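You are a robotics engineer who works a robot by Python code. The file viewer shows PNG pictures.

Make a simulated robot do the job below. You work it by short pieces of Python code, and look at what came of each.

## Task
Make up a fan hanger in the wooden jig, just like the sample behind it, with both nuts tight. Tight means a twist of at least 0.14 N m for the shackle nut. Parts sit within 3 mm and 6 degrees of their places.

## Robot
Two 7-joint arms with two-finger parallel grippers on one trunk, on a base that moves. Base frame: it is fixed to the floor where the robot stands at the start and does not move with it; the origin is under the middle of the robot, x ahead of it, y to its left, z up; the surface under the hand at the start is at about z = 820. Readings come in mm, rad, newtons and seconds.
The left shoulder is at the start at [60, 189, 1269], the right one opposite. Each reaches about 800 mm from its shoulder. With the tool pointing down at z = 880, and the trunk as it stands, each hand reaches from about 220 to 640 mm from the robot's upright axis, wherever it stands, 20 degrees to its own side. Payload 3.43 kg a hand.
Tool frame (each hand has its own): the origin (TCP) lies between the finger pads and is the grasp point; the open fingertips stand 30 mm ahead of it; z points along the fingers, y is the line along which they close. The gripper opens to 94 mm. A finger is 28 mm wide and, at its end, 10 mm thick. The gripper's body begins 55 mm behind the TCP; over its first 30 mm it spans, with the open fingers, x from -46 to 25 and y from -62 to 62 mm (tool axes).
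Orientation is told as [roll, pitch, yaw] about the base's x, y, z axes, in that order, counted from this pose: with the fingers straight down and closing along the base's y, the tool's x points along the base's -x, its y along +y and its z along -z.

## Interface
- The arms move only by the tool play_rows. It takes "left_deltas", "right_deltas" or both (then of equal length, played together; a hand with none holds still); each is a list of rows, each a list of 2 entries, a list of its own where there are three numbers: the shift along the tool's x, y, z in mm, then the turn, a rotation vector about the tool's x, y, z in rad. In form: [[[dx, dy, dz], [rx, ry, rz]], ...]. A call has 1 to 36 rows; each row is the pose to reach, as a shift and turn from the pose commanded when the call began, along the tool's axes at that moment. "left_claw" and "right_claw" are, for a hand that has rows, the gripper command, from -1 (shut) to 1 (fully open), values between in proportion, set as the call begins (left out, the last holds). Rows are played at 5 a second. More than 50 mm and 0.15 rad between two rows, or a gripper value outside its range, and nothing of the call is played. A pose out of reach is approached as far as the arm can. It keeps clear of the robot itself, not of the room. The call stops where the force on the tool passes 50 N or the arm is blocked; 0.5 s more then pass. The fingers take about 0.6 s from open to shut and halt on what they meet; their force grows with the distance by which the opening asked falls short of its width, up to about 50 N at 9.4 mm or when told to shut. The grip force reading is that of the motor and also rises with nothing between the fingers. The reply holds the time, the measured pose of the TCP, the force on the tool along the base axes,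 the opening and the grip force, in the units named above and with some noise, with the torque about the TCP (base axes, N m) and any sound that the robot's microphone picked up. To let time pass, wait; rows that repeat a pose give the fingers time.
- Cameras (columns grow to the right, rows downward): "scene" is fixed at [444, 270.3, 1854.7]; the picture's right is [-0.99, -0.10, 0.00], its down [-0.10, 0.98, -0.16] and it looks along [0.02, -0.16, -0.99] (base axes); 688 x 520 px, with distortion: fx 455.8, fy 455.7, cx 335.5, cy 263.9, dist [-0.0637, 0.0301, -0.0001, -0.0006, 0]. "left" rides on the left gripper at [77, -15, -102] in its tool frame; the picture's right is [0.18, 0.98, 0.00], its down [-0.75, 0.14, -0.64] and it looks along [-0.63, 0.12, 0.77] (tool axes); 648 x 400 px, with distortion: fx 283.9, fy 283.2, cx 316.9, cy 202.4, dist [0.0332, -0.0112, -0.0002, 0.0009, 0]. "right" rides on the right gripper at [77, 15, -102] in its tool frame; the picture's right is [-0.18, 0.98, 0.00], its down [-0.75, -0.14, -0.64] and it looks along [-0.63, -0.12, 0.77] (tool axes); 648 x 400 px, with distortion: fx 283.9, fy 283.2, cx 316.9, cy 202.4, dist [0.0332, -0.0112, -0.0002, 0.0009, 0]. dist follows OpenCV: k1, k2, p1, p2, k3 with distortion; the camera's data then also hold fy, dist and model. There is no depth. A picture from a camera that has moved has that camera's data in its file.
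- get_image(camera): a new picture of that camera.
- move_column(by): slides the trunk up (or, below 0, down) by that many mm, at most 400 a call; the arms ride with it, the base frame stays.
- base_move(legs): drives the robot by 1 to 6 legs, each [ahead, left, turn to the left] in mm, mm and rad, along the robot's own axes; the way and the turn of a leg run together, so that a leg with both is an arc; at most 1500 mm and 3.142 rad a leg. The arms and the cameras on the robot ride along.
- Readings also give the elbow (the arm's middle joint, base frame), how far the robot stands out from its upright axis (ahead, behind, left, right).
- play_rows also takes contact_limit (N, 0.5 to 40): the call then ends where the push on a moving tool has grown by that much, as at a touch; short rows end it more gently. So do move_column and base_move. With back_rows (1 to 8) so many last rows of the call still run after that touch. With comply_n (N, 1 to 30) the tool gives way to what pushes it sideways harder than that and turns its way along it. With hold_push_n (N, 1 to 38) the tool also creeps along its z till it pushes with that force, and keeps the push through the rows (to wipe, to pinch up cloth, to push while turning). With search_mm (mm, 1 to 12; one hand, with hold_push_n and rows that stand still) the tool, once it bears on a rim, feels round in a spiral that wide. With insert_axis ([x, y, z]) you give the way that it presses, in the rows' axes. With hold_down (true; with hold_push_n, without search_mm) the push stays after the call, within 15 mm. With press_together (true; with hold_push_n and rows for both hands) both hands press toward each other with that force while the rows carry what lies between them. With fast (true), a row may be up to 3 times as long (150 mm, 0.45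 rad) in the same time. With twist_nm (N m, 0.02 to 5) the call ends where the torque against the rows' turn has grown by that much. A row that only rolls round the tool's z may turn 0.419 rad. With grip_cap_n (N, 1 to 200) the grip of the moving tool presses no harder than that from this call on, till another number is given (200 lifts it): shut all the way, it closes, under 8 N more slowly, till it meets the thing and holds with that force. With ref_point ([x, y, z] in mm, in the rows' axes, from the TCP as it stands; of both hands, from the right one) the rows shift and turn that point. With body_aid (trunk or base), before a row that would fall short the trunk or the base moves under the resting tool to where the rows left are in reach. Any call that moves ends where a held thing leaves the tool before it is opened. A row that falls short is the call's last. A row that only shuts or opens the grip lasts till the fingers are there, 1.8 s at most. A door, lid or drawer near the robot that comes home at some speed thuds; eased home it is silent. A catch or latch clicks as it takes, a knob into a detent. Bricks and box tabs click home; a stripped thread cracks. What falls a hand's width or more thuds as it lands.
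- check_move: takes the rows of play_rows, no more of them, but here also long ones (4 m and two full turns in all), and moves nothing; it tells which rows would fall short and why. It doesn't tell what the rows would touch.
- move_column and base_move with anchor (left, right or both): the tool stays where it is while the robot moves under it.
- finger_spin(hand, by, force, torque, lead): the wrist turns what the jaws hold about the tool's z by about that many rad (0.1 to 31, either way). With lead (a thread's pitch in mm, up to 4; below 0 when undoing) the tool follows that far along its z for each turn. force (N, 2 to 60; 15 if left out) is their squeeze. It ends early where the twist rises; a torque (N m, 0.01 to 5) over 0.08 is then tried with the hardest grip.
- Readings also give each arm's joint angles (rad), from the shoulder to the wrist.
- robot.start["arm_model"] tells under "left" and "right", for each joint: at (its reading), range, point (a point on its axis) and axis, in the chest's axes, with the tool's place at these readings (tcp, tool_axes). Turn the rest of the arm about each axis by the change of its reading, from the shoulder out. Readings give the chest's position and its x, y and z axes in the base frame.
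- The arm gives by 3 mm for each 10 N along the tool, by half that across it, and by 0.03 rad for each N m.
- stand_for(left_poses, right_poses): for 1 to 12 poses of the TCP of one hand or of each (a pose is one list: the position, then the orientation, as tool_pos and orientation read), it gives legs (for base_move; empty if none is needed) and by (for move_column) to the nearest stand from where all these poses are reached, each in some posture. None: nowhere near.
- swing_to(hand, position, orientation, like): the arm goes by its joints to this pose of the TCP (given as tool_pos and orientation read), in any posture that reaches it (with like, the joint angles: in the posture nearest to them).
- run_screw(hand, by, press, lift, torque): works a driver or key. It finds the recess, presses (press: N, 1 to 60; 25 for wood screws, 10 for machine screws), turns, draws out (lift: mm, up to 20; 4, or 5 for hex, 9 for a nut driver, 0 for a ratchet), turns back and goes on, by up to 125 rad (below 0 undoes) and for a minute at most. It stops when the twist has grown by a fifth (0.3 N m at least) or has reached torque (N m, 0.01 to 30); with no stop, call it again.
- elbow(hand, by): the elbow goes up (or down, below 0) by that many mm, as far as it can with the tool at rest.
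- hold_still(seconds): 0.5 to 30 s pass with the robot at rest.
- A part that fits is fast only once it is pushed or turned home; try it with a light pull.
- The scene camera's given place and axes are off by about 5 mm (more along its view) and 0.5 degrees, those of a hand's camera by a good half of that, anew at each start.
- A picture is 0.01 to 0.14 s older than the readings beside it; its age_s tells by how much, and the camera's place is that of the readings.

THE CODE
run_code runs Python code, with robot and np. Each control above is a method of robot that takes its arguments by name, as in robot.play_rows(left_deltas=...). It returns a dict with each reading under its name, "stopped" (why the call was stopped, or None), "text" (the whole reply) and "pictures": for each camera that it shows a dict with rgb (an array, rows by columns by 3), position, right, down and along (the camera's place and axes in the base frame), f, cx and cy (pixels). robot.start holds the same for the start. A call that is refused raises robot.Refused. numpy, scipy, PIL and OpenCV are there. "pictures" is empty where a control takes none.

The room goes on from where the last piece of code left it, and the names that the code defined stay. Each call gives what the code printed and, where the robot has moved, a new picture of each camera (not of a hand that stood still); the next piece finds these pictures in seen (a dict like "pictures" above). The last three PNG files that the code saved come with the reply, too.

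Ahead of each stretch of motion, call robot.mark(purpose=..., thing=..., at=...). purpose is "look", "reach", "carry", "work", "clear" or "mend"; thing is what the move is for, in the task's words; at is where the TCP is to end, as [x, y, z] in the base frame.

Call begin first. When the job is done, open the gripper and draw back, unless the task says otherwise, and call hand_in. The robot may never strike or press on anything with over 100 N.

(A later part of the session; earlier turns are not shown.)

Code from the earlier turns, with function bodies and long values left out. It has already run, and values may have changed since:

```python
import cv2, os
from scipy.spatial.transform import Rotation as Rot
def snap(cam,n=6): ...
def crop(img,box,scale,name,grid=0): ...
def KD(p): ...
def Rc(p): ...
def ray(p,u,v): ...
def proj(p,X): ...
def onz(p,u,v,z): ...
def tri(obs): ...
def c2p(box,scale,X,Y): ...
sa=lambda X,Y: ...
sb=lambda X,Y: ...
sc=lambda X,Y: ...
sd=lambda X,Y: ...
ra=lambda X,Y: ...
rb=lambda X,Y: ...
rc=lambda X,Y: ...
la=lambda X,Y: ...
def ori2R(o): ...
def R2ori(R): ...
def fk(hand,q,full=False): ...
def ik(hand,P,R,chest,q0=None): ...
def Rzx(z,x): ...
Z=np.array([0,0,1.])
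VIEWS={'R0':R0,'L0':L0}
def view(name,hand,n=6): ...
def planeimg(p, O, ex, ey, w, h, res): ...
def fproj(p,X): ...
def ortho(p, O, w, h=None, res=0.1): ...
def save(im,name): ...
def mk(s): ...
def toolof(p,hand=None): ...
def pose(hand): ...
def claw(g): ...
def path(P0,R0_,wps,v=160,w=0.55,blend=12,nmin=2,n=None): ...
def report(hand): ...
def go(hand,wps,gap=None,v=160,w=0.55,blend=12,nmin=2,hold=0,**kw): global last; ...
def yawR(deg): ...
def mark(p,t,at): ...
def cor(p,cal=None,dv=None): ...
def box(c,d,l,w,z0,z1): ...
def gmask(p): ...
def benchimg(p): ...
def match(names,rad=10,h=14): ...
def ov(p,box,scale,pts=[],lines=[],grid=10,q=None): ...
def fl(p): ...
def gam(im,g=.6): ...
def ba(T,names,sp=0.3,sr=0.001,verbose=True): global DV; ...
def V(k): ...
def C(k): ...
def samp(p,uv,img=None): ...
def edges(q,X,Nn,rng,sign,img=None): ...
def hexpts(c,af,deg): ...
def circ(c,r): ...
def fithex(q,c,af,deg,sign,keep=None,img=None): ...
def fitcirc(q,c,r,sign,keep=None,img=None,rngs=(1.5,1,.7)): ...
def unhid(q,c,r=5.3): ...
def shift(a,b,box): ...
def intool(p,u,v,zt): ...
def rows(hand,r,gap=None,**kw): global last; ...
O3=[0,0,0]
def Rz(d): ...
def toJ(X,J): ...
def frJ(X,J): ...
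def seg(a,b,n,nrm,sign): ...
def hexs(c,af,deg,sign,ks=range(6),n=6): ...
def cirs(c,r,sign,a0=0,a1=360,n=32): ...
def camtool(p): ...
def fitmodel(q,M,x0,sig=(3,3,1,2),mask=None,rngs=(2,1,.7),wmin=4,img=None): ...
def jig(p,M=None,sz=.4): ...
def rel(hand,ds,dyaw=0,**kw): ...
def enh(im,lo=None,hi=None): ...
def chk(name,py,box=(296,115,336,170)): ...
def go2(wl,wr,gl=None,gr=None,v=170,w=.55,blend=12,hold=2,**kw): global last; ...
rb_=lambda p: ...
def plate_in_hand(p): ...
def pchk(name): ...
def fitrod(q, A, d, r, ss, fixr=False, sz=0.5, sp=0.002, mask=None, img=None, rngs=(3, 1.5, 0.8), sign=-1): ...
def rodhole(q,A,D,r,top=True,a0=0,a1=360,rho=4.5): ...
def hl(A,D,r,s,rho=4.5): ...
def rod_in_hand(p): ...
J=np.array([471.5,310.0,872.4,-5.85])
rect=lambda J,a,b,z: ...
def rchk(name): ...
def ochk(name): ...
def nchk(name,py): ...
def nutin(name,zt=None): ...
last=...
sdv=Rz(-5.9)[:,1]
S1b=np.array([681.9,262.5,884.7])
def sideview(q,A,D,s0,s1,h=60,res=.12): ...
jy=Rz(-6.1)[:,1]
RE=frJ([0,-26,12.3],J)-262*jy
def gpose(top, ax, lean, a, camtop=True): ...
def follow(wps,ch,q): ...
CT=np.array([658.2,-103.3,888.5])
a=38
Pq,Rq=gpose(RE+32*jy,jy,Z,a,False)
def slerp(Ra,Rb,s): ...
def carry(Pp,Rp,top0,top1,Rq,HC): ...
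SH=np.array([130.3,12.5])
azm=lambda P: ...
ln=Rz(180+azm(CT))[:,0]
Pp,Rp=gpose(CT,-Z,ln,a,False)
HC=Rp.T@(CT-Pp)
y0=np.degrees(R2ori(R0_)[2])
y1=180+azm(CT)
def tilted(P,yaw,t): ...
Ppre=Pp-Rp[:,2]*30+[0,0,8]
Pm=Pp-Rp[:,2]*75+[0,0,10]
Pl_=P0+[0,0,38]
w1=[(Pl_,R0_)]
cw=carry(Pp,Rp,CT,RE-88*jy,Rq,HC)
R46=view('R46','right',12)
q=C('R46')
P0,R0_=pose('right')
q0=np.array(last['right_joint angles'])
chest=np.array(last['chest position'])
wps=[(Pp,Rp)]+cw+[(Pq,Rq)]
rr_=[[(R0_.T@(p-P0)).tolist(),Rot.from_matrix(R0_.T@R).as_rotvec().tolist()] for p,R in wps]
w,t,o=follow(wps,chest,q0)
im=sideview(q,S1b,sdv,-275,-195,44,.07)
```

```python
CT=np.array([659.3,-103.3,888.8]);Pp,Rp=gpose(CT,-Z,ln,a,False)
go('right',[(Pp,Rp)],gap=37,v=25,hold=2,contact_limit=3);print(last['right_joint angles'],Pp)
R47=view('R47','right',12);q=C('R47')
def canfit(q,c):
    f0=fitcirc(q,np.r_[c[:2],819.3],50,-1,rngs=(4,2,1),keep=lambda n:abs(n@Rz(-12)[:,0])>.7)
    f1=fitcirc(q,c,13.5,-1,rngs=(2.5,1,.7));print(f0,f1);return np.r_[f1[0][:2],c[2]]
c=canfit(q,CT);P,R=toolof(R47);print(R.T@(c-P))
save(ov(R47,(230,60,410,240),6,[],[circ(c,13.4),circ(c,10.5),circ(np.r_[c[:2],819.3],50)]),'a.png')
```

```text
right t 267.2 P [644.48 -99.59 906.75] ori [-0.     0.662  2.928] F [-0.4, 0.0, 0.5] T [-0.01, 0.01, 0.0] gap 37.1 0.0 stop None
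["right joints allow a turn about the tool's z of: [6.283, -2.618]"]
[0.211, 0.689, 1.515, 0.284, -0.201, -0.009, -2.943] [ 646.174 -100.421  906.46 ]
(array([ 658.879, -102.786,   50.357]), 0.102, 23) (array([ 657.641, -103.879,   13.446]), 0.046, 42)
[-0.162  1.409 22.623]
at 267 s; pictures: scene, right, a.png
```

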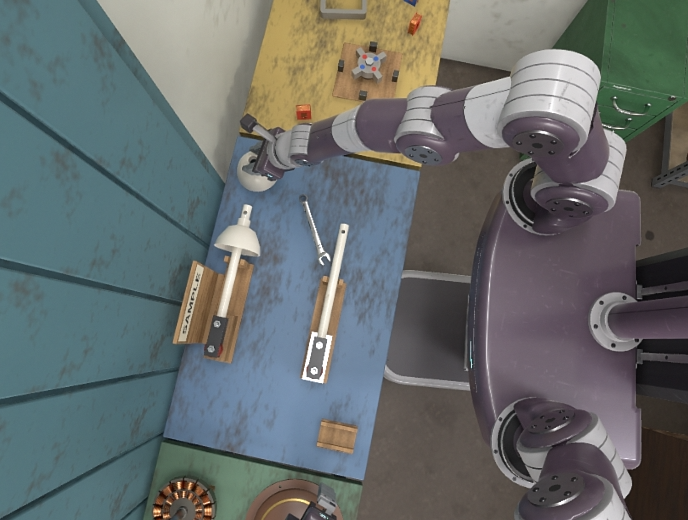

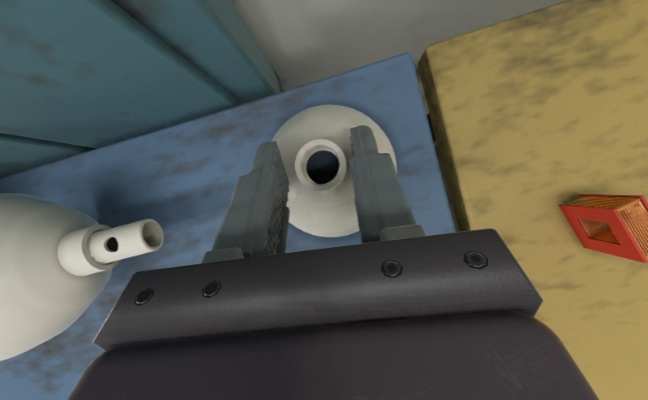

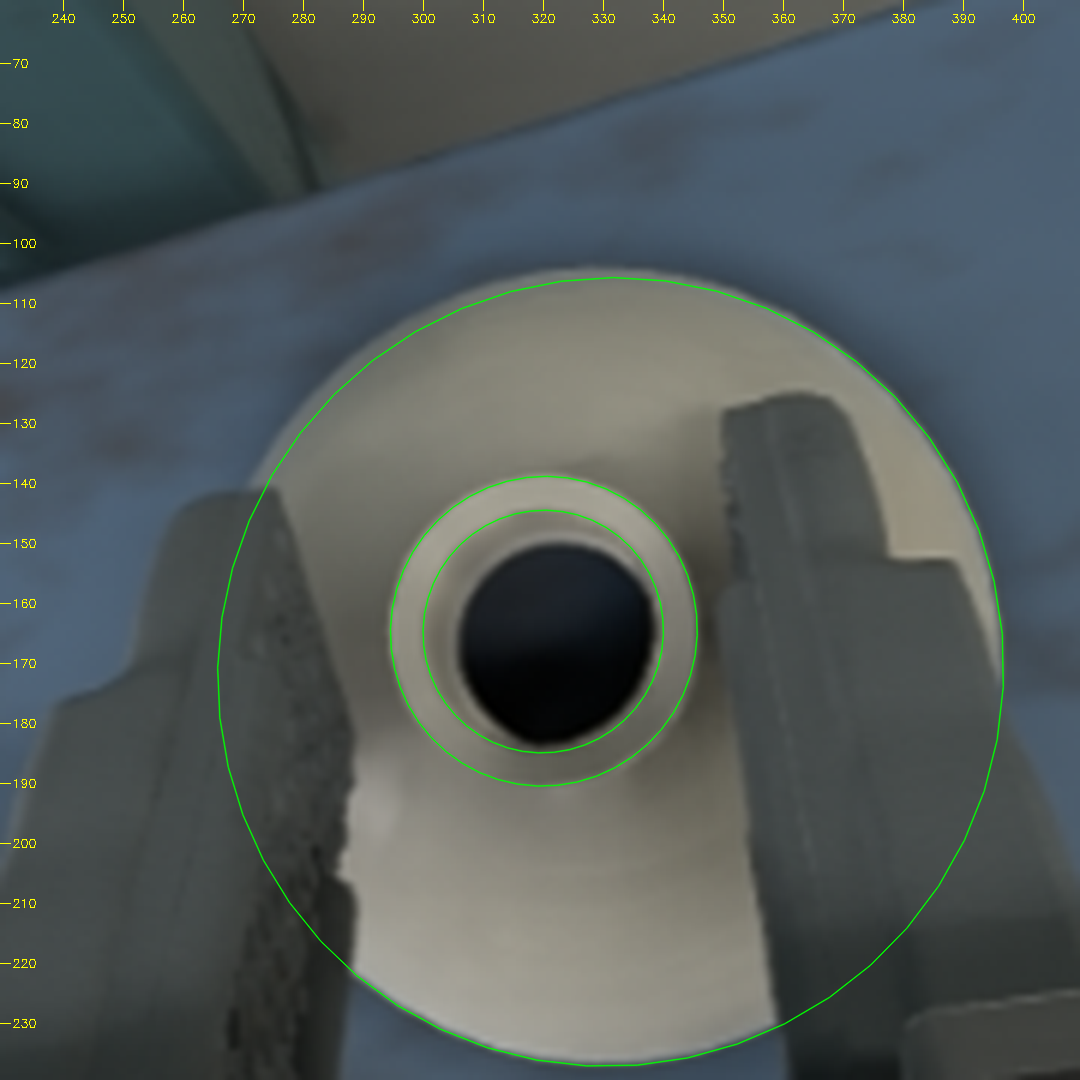

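```python
rows('right',[[[0,.7,0],O3]])
rows('right',[[O3,O3]],gap=0,grip_cap_n=35)
R48=view('R48','right',12);c=canfit(C('R48'),CT);P,R=toolof(R48);HC=R.T@(c-P);AC=R.T@-Z;print(HC,AC)
Pq,Rq=gpose(RE+32*jy,jy,Z,a,False)
cw=carry(P,R,c,RE-88*jy,Rq,HC)
print(robot.check_move(right_deltas=path(P,R,cw,130,.45,8))['text'])
```

```text
right t 267.7 P [645.02 -99.77 906.45] ori [-0.     0.66   2.929] F [0.4, -0.6, 0.6] T [-0.03, 0.01, 0.02] gap 37.1 0.1 stop None
["right joints allow a turn about the tool's z of: [6.283, -2.618]"]
right t 268.9 P [644.99 -98.97 906.79] ori [0.004 0.658 2.933] F [0.4, -0.2, 0.0] T [0.0, 0.01, 0.0] gap 26.1 30.5 stop None
["right joints allow a turn about the tool's z of: [6.283, -2.618]"]
(array([ 659.517, -100.707,   50.321]), 0.077, 24) (array([ 658.018, -102.039,   13.708]), 0.155, 45)
[-0.412  0.205 22.419] [-0.612 -0.004  0.791]
every row is in reach
at 269 s; pictures: scene, right
```

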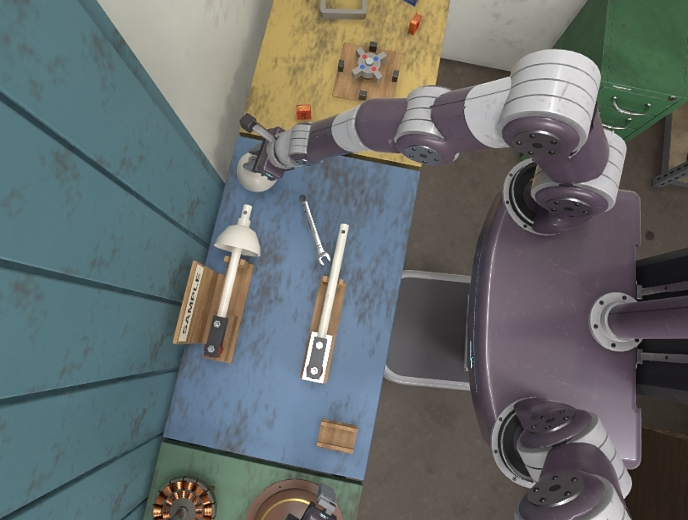

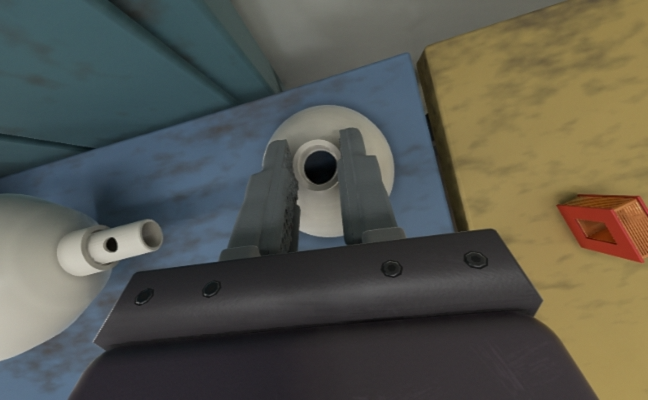

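```python
mark('carry','canopy',Pq)
go('right',cw,v=130,w=.45,blend=8,hold=3);print(last['right_joint angles'],cw[-1][0],R2ori(Rq))
R49=view('R49','right',14)
save(np.hstack([enh(ov(p,(250,95,410,245),4.5)) for p in(R48,R49)]),'a.png')
save(enh(ov(R49,(288,135,352,197),12)),'b.png')
```

```text
right t 274.4 P [431.52 -80.9  898.54] ori [-0.009 -0.913  1.468] F [-0.1, -0.4, -0.5] T [-0.03, 0.02, -0.02] gap 26.1 30.2 stop None
["right joints allow a turn about the tool's z of: [2.793, -2.967]"]
[0.731, 1.438, -0.098, 1.705, -2.244, -0.972, 0.087] [429.958 -81.723 898.178] [ 0.    -0.908  1.464]
at 274 s; pictures: scene, right, a.png, b.png
```

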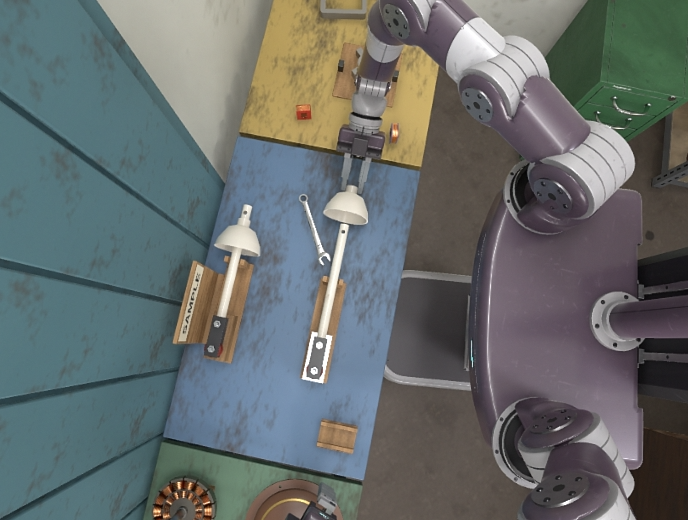

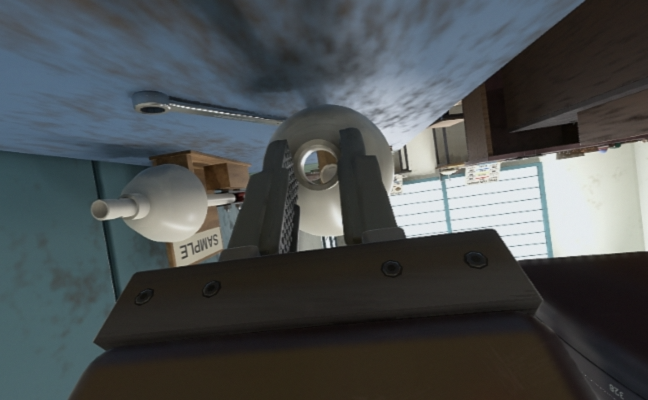

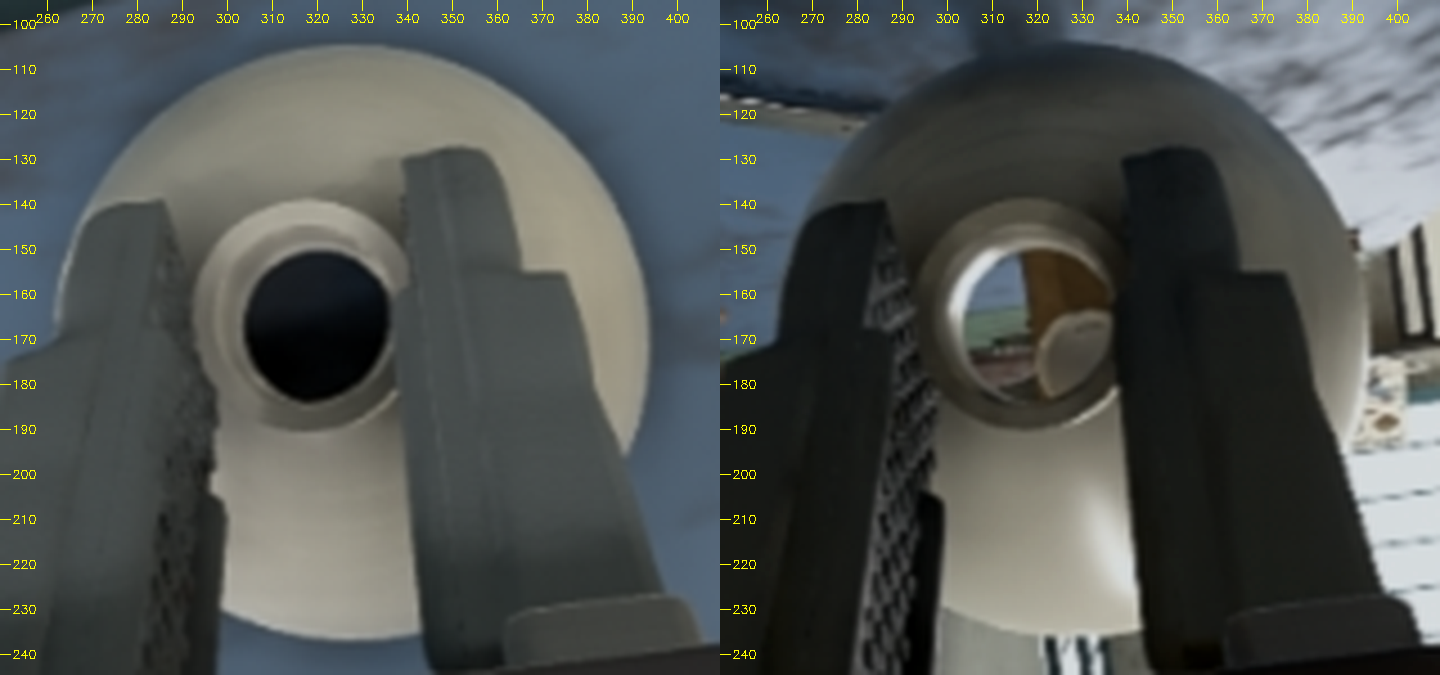

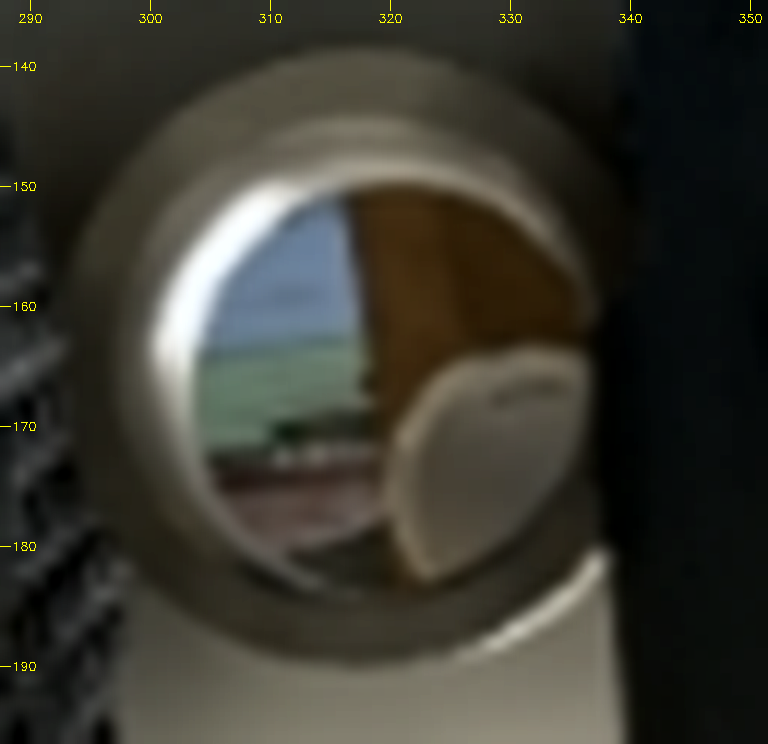

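```python
FR=np.array([Rz(-6.1)[:,0],Z,-jy]).T
def inframe(q,O,F):
    q=dict(q);M=F.T@Rc(q);q['position']=F.T@(q['position']-O);q['right'],q['down'],q['along']=M.T;return q
def cchk(name,g=None):
    p=view(name,'right',14) if name not in VIEWS else VIEWS[name];q=inframe(cor(p),RE,FR);P,R=toolof(p);n=FR.T@(P+R@HC-RE);print('neck',n,'axis',FR.T@R@AC,'cam',q['position'])
    dirs=lambda c,u,v,m:(lambda N:N@((onz(q,u,v,c[2])-c)/np.linalg.norm(onz(q,u,v,c[2])-c))>m)
    fo=fitcirc(q,n,13.5,0,keep=lambda N:abs(N[:,1])>.5);rim=fitcirc(q,n-[0,0,70],50.3,0,rngs=(3,1.5,1),keep=lambda N:N[:,1]<.3)
    b=n-[0,0,18];fb=fitcirc(q,b,10,0,rngs=(1,.7),keep=dirs(b,306,155,.2))
    c=onz(q,*g,0) if g else np.zeros(3);fr=fitcirc(q,c,9.5,-1,rngs=(1.2,.8,.6),keep=dirs(c,310,158,.3))
    print('neck end',fo,'\nbore mouth',fb,'\nrim',rim,'\nrod',fr)
    save(enh(ov(p,(285,130,355,200),11,[],[circ(np.r_[fo[0][:2],n[2]],fo[0][2]),circ(np.r_[fb[0][:2],b[2]],fb[0][2]),circ(np.r_[fr[0][:2],0],fr[0][2])],q=q),0,150),'a.png')
    return n,fo[0],fb[0],fr[0]
o=cchk('R49',(331.5,175))
S2=snap('scene',4);S2['hand']='scene';qs=cor(S2);save(planeimg(qs,RE-40*jy,jy,FR[:,0],220,130,.2),'b.png')
```

```text
neck [ 1.597  0.465 86.942] axis [ 0.007  0.    -1.   ] cam [-13.8    14.071 235.02 ]
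neck end (array([ 1.692, -0.161, 13.343]), 0.055, 32) 
bore mouth (array([ 1.928, -0.282,  9.995]), 0.046, 20) 
rim (array([ 3.284, -1.899, 49.554]), 0.175, 29) 
rod (array([0.71 , 1.68 , 9.455]), 0.111, 19)
at 274 s; pictures: a.png, b.png
```

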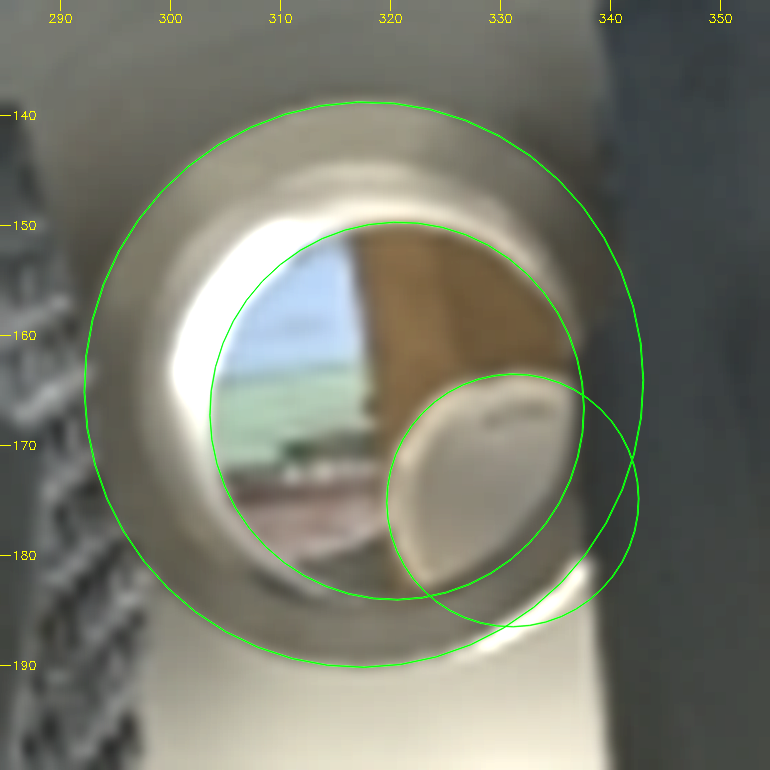

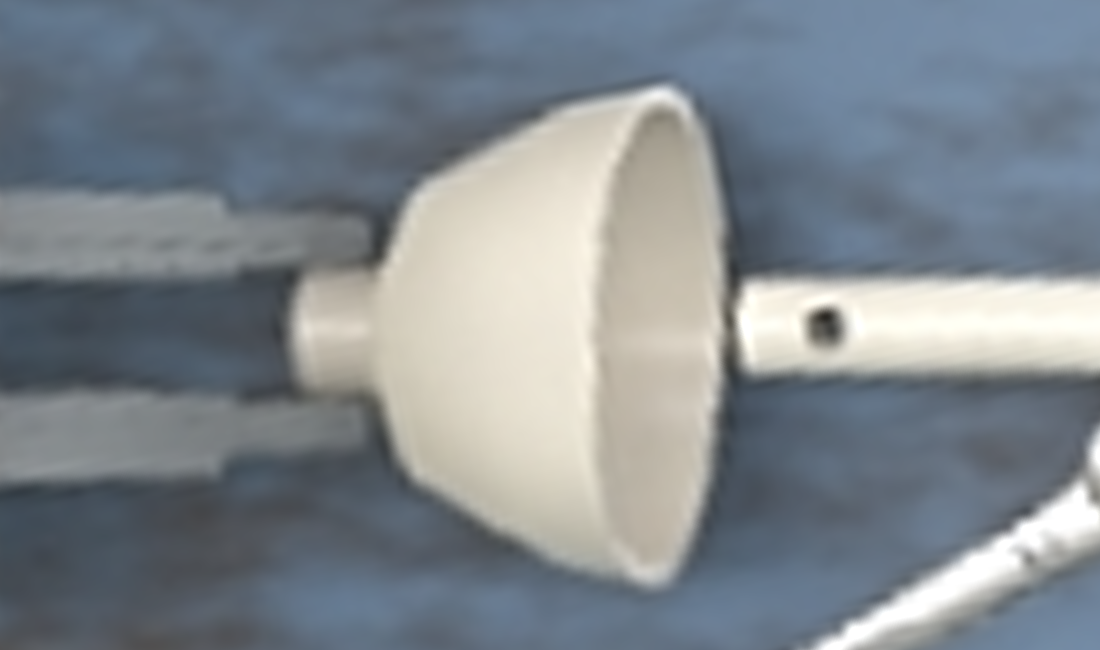

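```python
P,R=pose('right');bm=P+R@(HC+18*AC)
Rn=Rot.from_rotvec(Z*0.016+FR[:,0]*0.012).as_matrix()@R;print(FR.T@Rn@AC)
tg=bm+FR@np.array([-1.0,1.8,-63.5])-Rn@(HC+18*AC)
go('right',[(tg,Rn)],v=45,hold=3)
o=cchk('R50',(321.5,168))
```

```text
[-0.009  0.012 -1.   ]
right t 276.7 P [436.49 -19.33 898.82] ori [ 0.001 -0.92   1.477] F [0.1, -0.1, -0.6] T [-0.04, 0.01, 0.02] gap 26.1 29.8 stop None
["right joints allow a turn about the tool's z of: [2.967, -2.967]"]
neck [-0.384  0.864 25.111] axis [-0.01   0.007 -1.   ] cam [-13.195  13.557 173.515]
neck end (array([-0.332,  0.244, 13.341]), 0.052, 32) 
bore mouth (array([-0.558,  0.125,  9.829]), 0.064, 21) 
rim (array([ 0.141, -0.162, 50.278]), 0.208, 29) 
rod (array([-0.584,  0.08 ,  9.21 ]), 0.156, 20)
at 277 s; pictures: scene, right, a.png
```

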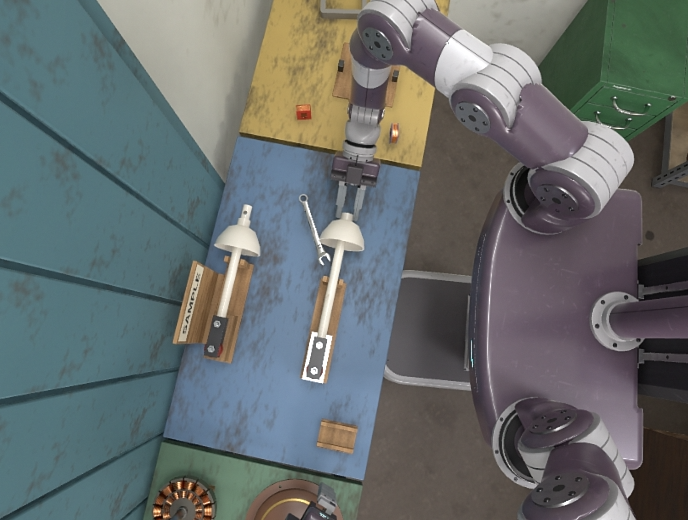

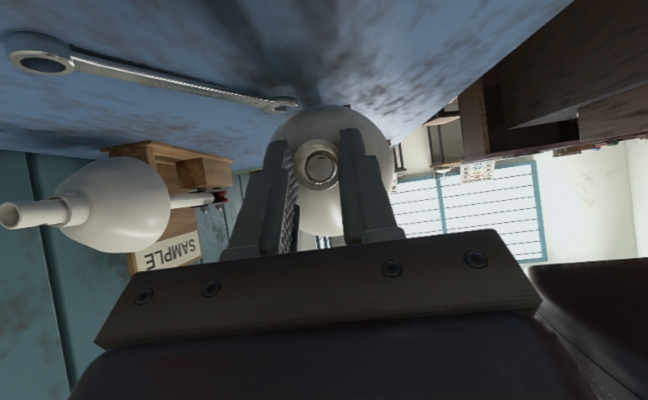

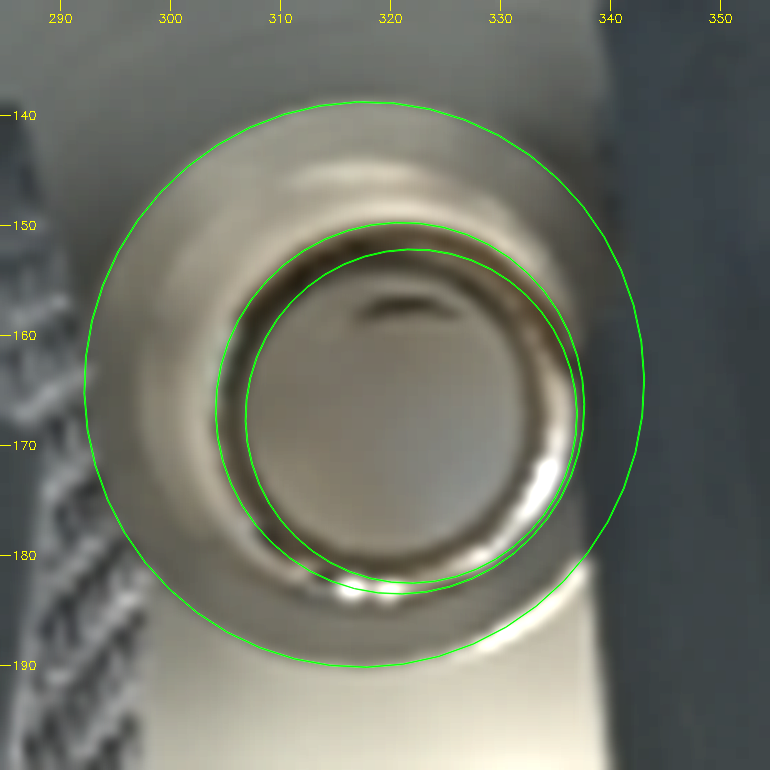

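```python
def cchk2(name,g):
    p=view(name,'right',14) if name not in VIEWS else VIEWS[name];q=inframe(cor(p),RE,FR);P,R=toolof(p);n=FR.T@(P+R@HC-RE)
    b=onz(q,320.6,166.9,n[2]-18);ne=onz(q,317.6,164.5,n[2]);fr=fitcirc(q,onz(q,*g,0),7.8,-1,rngs=(1.2,.8,.6))
    print('neck end',ne,'bore mouth',b,'rod',fr)
    save(enh(ov(p,(285,130,355,200),11,[],[circ(ne,13.4),circ(b,10),circ(np.r_[fr[0][:2],0],fr[0][2])],q=q),0,170),'a.png');return fr[0][:2]-b[:2],n
e,n=cchk2('R50',(319.5,167.2));print(e)
d=FR@np.r_[e*.7,0]
rel('right',[d*.6+jy*1.5,d+jy*3,d+jy*4,d+jy*4,d+jy*4],contact_limit=2.5)
e,n=cchk2('R51',(320.5,167));print(e)
```

```text
neck end [-0.477  0.224 25.111] bore mouth [-0.469  0.264  7.111] rod (array([ 0.861, -0.312,  7.829]), 0.044, 48)
[ 1.33  -0.576]
right t 277.9 P [437.52 -14.94 898.9 ] ori [ 0.    -0.92   1.477] F [0.3, 0.0, -1.1] T [-0.05, -0.03, -0.01] gap 26.1 30.0 stop None
["right joints allow a turn about the tool's z of: [2.967, -2.967]"]
neck end [ 0.087  0.309 20.625] bore mouth [0.1   0.359 2.625] rod (array([-0.008,  0.24 ,  7.778]), 0.047, 48)
[-0.108 -0.119]
at 278 s; pictures: scene, right, a.png
```

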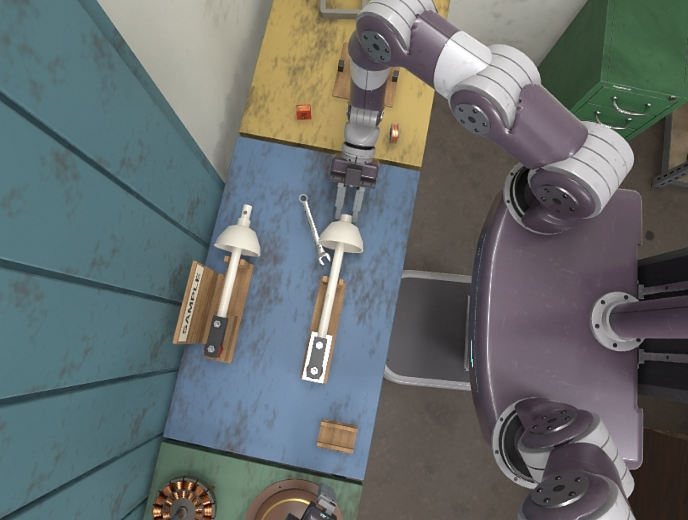

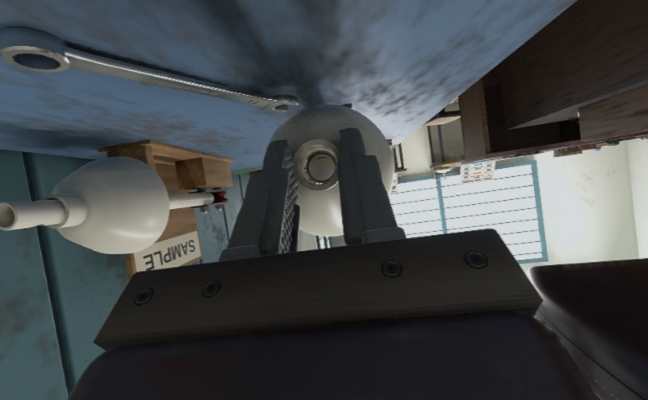

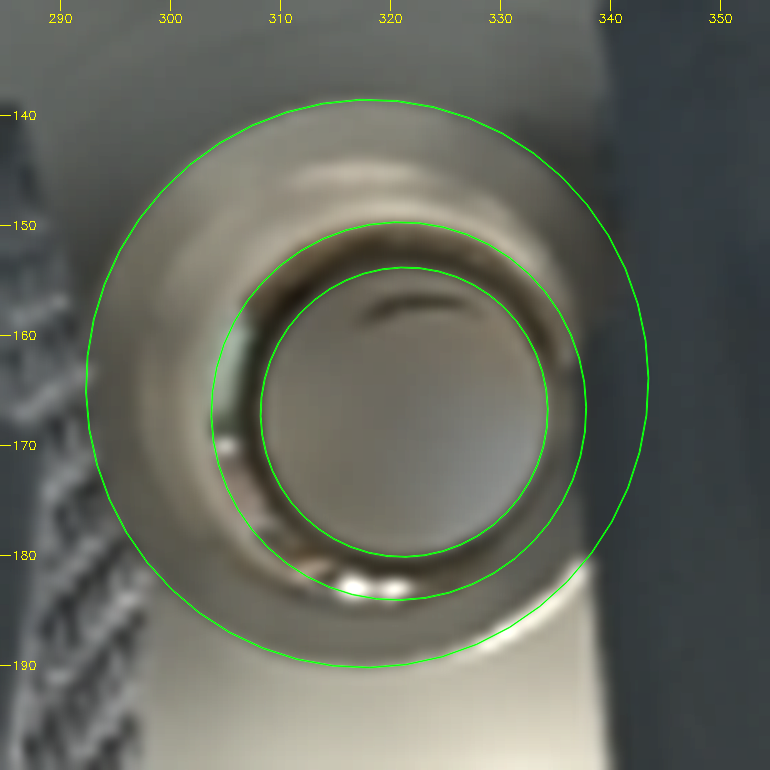

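```python
mark('work','canopy',Pq)
rel('right',[jy*s for s in(1.2,2.6,4.2,6.5,9.5,13,17,21.5,26,30.5,35,39,42.5,45,46,46,46)],contact_limit=3)
R52=view('R52','right',12);P,R=toolof(R52);print(FR.T@(P+R@HC-RE))
def cmp():
    S=snap('scene',6);S['hand']='scene';qs=cor(S);t=[]
    for A,D in((S1b,sdv),(frJ([0,-26,12.3],J),jy)):
        im=sideview(qs,A,D,-285,-125,60,.115)
        for s in range(-280,-125,10):X=int((s+285)/.115);cv2.line(im,(X,0),(X,15),(255,0,0),1);cv2.putText(im,str(s),(X-15,28),0,.4,(255,0,0))
        t.append(im)
    save(np.vstack(t),'b.png');return S
S3=cmp();save(enh(ov(R52,(275,120,365,210),9),0,170),'a.png')
```

```text
right t 281.5 P [443.59  31.17 899.68] ori [-0.003 -0.92   1.48 ] F [0.1, 0.0, 0.0] T [-0.02, -0.03, -0.04] gap 26.1 30.1 stop None
["right joints allow a turn about the tool's z of: [2.967, -2.967]"]
[  1.338   1.729 -25.861]
at 282 s; pictures: scene, right, b.png, a.png
```

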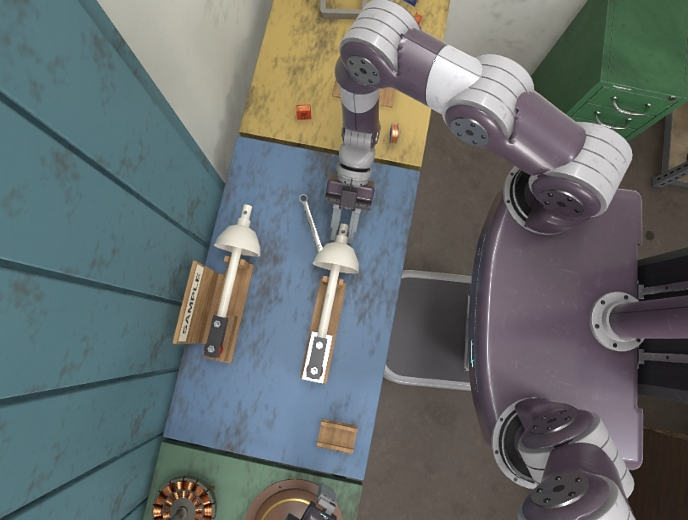

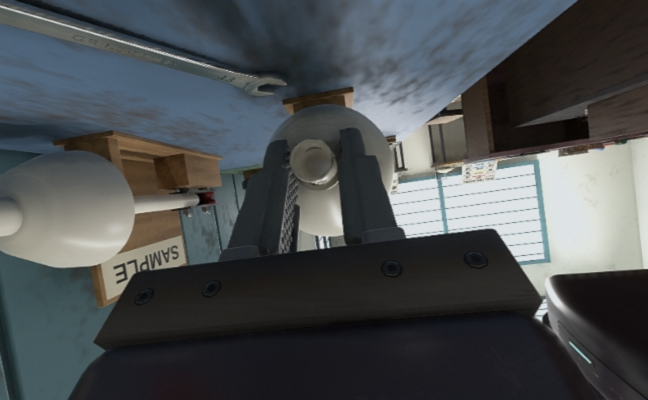

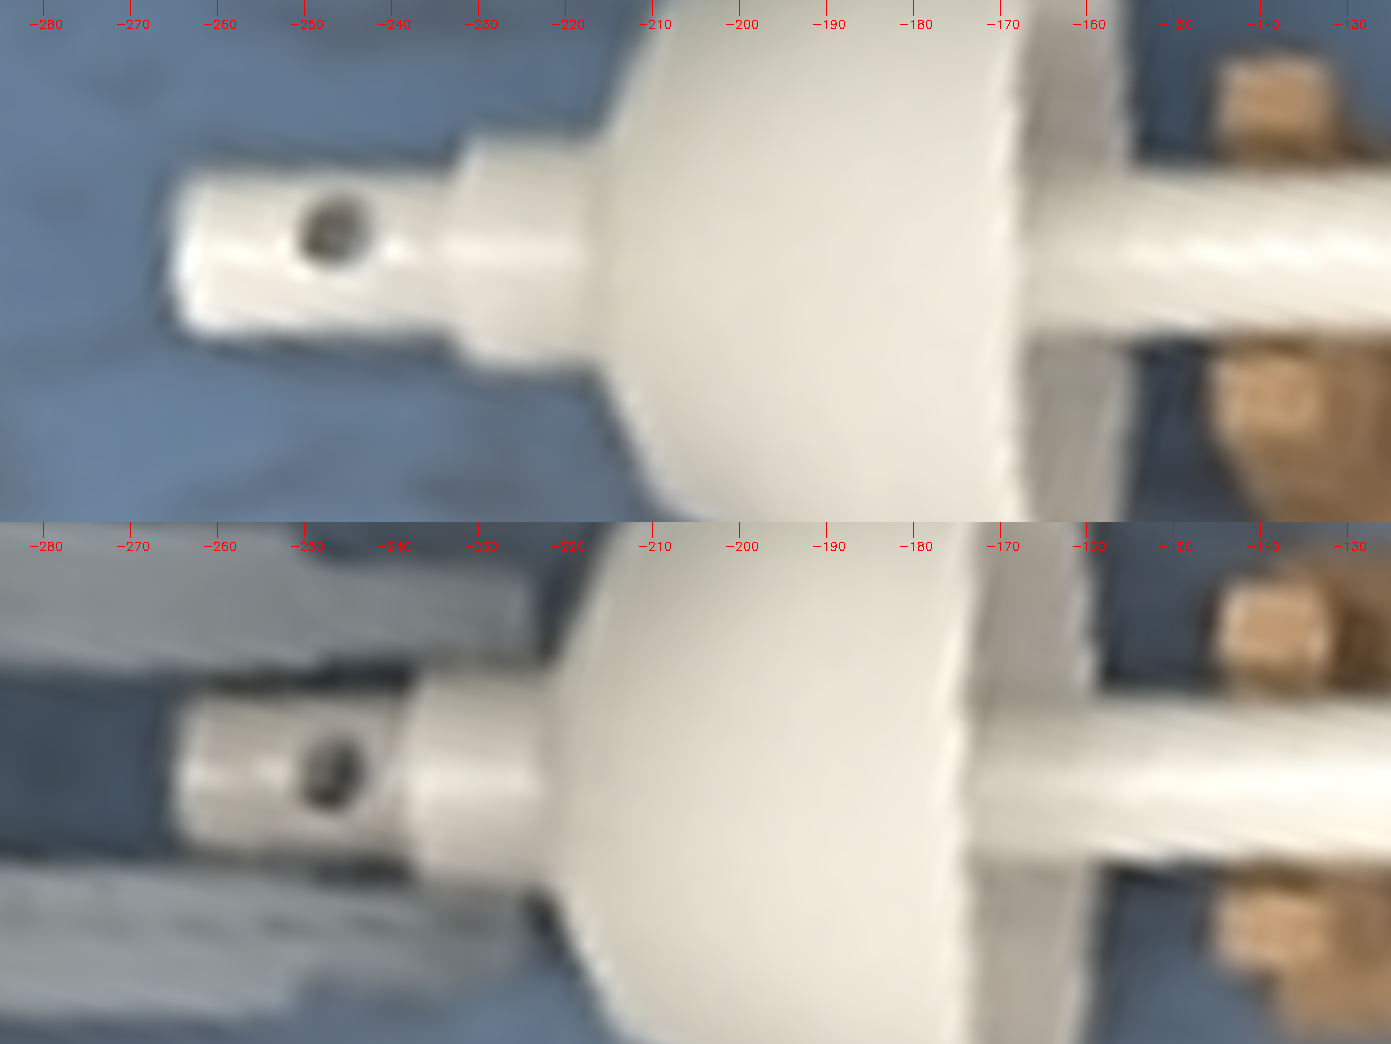

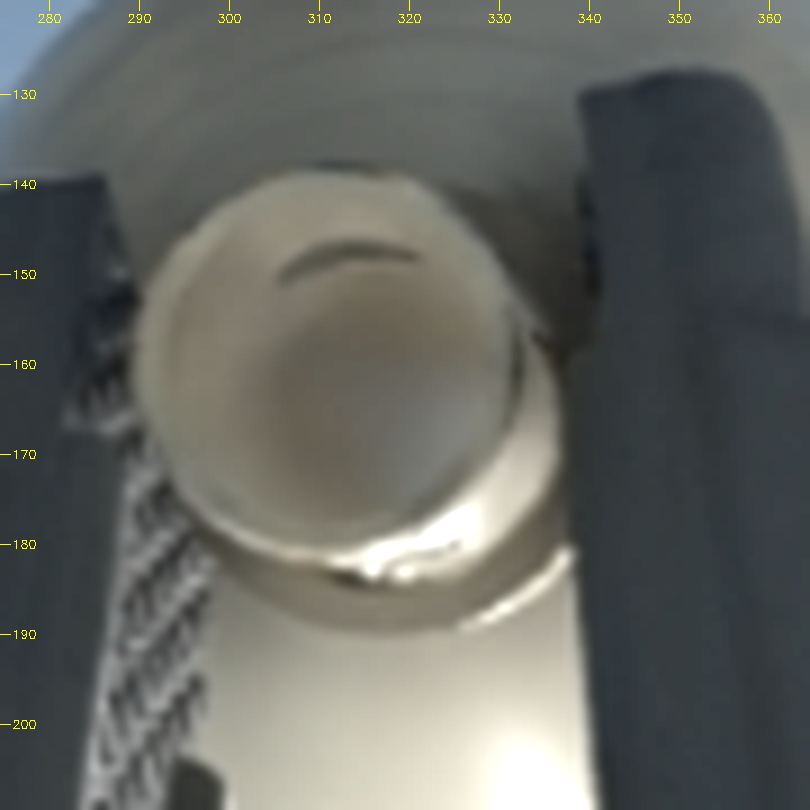

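```python
d=FR@np.array([-.2,-.3,0])
rel('right',[d+jy*s for s in(1.5,3.2,4.7,5.5,5.5,5.5)],contact_limit=3)
R53=view('R53','right',12);P,R=toolof(R53);print(FR.T@(P+R@HC-RE))
S4=cmp()
```

```text
right t 282.9 P [442.64  37.45 898.69] ori [-0.001 -0.92   1.478] F [1.3, -0.3, -0.5] T [-0.07, 0.0, 0.01] gap 26.1 30.0 stop None
["right joints allow a turn about the tool's z of: [3.142, -2.967]"]
[ -0.281   0.746 -32.017]
at 283 s; pictures: scene, right, b.png
```

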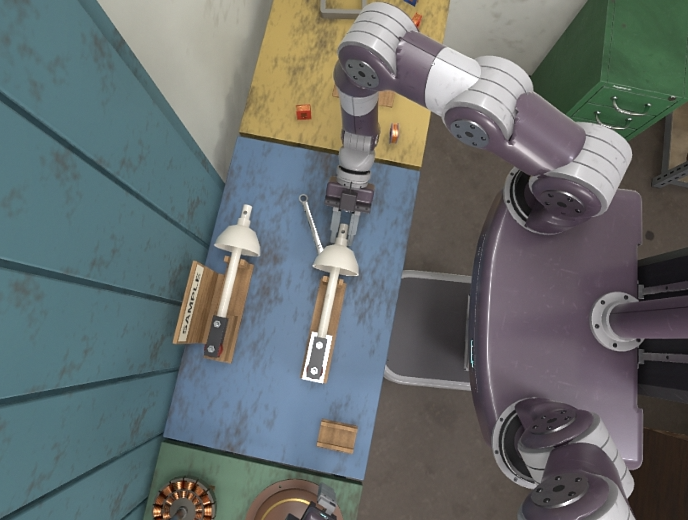

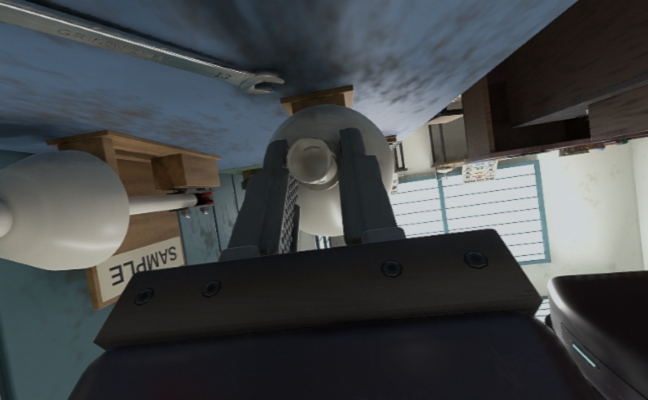

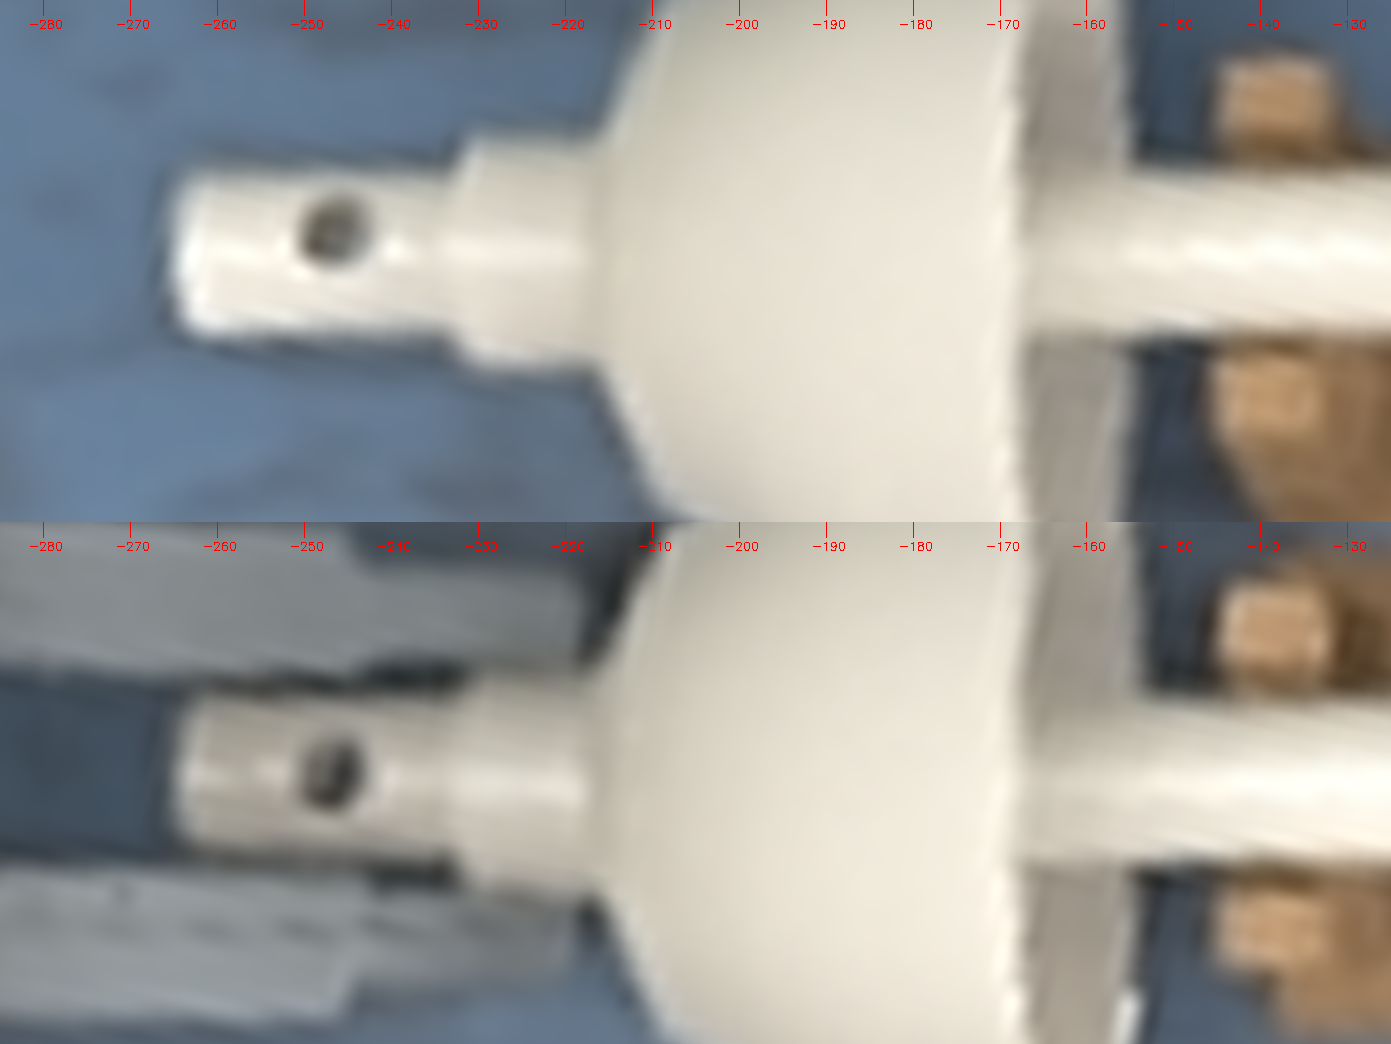

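```python
P,R=pose('right');Pend=P-jy*110+[0,0,110]
mark('clear','canopy',Pend)
rows('right',[[O3,O3]]*4,gap=48)
R54=view('R54','right',12)
S5=cmp();save(np.hstack([enh(ov(p,(250,90,410,245),4.5),0,170) for p in(R53,R54)]),'a.png')
```

```text
right t 284.1 P [442.54  37.45 898.86] ori [ 0.001 -0.92   1.477] F [0.1, -0.8, 0.4] T [0.03, 0.0, 0.02] gap 47.7 0.0 stop None
["right joints allow a turn about the tool's z of: [3.142, -2.967]"]
at 284 s; pictures: scene, right, b.png, a.png
```

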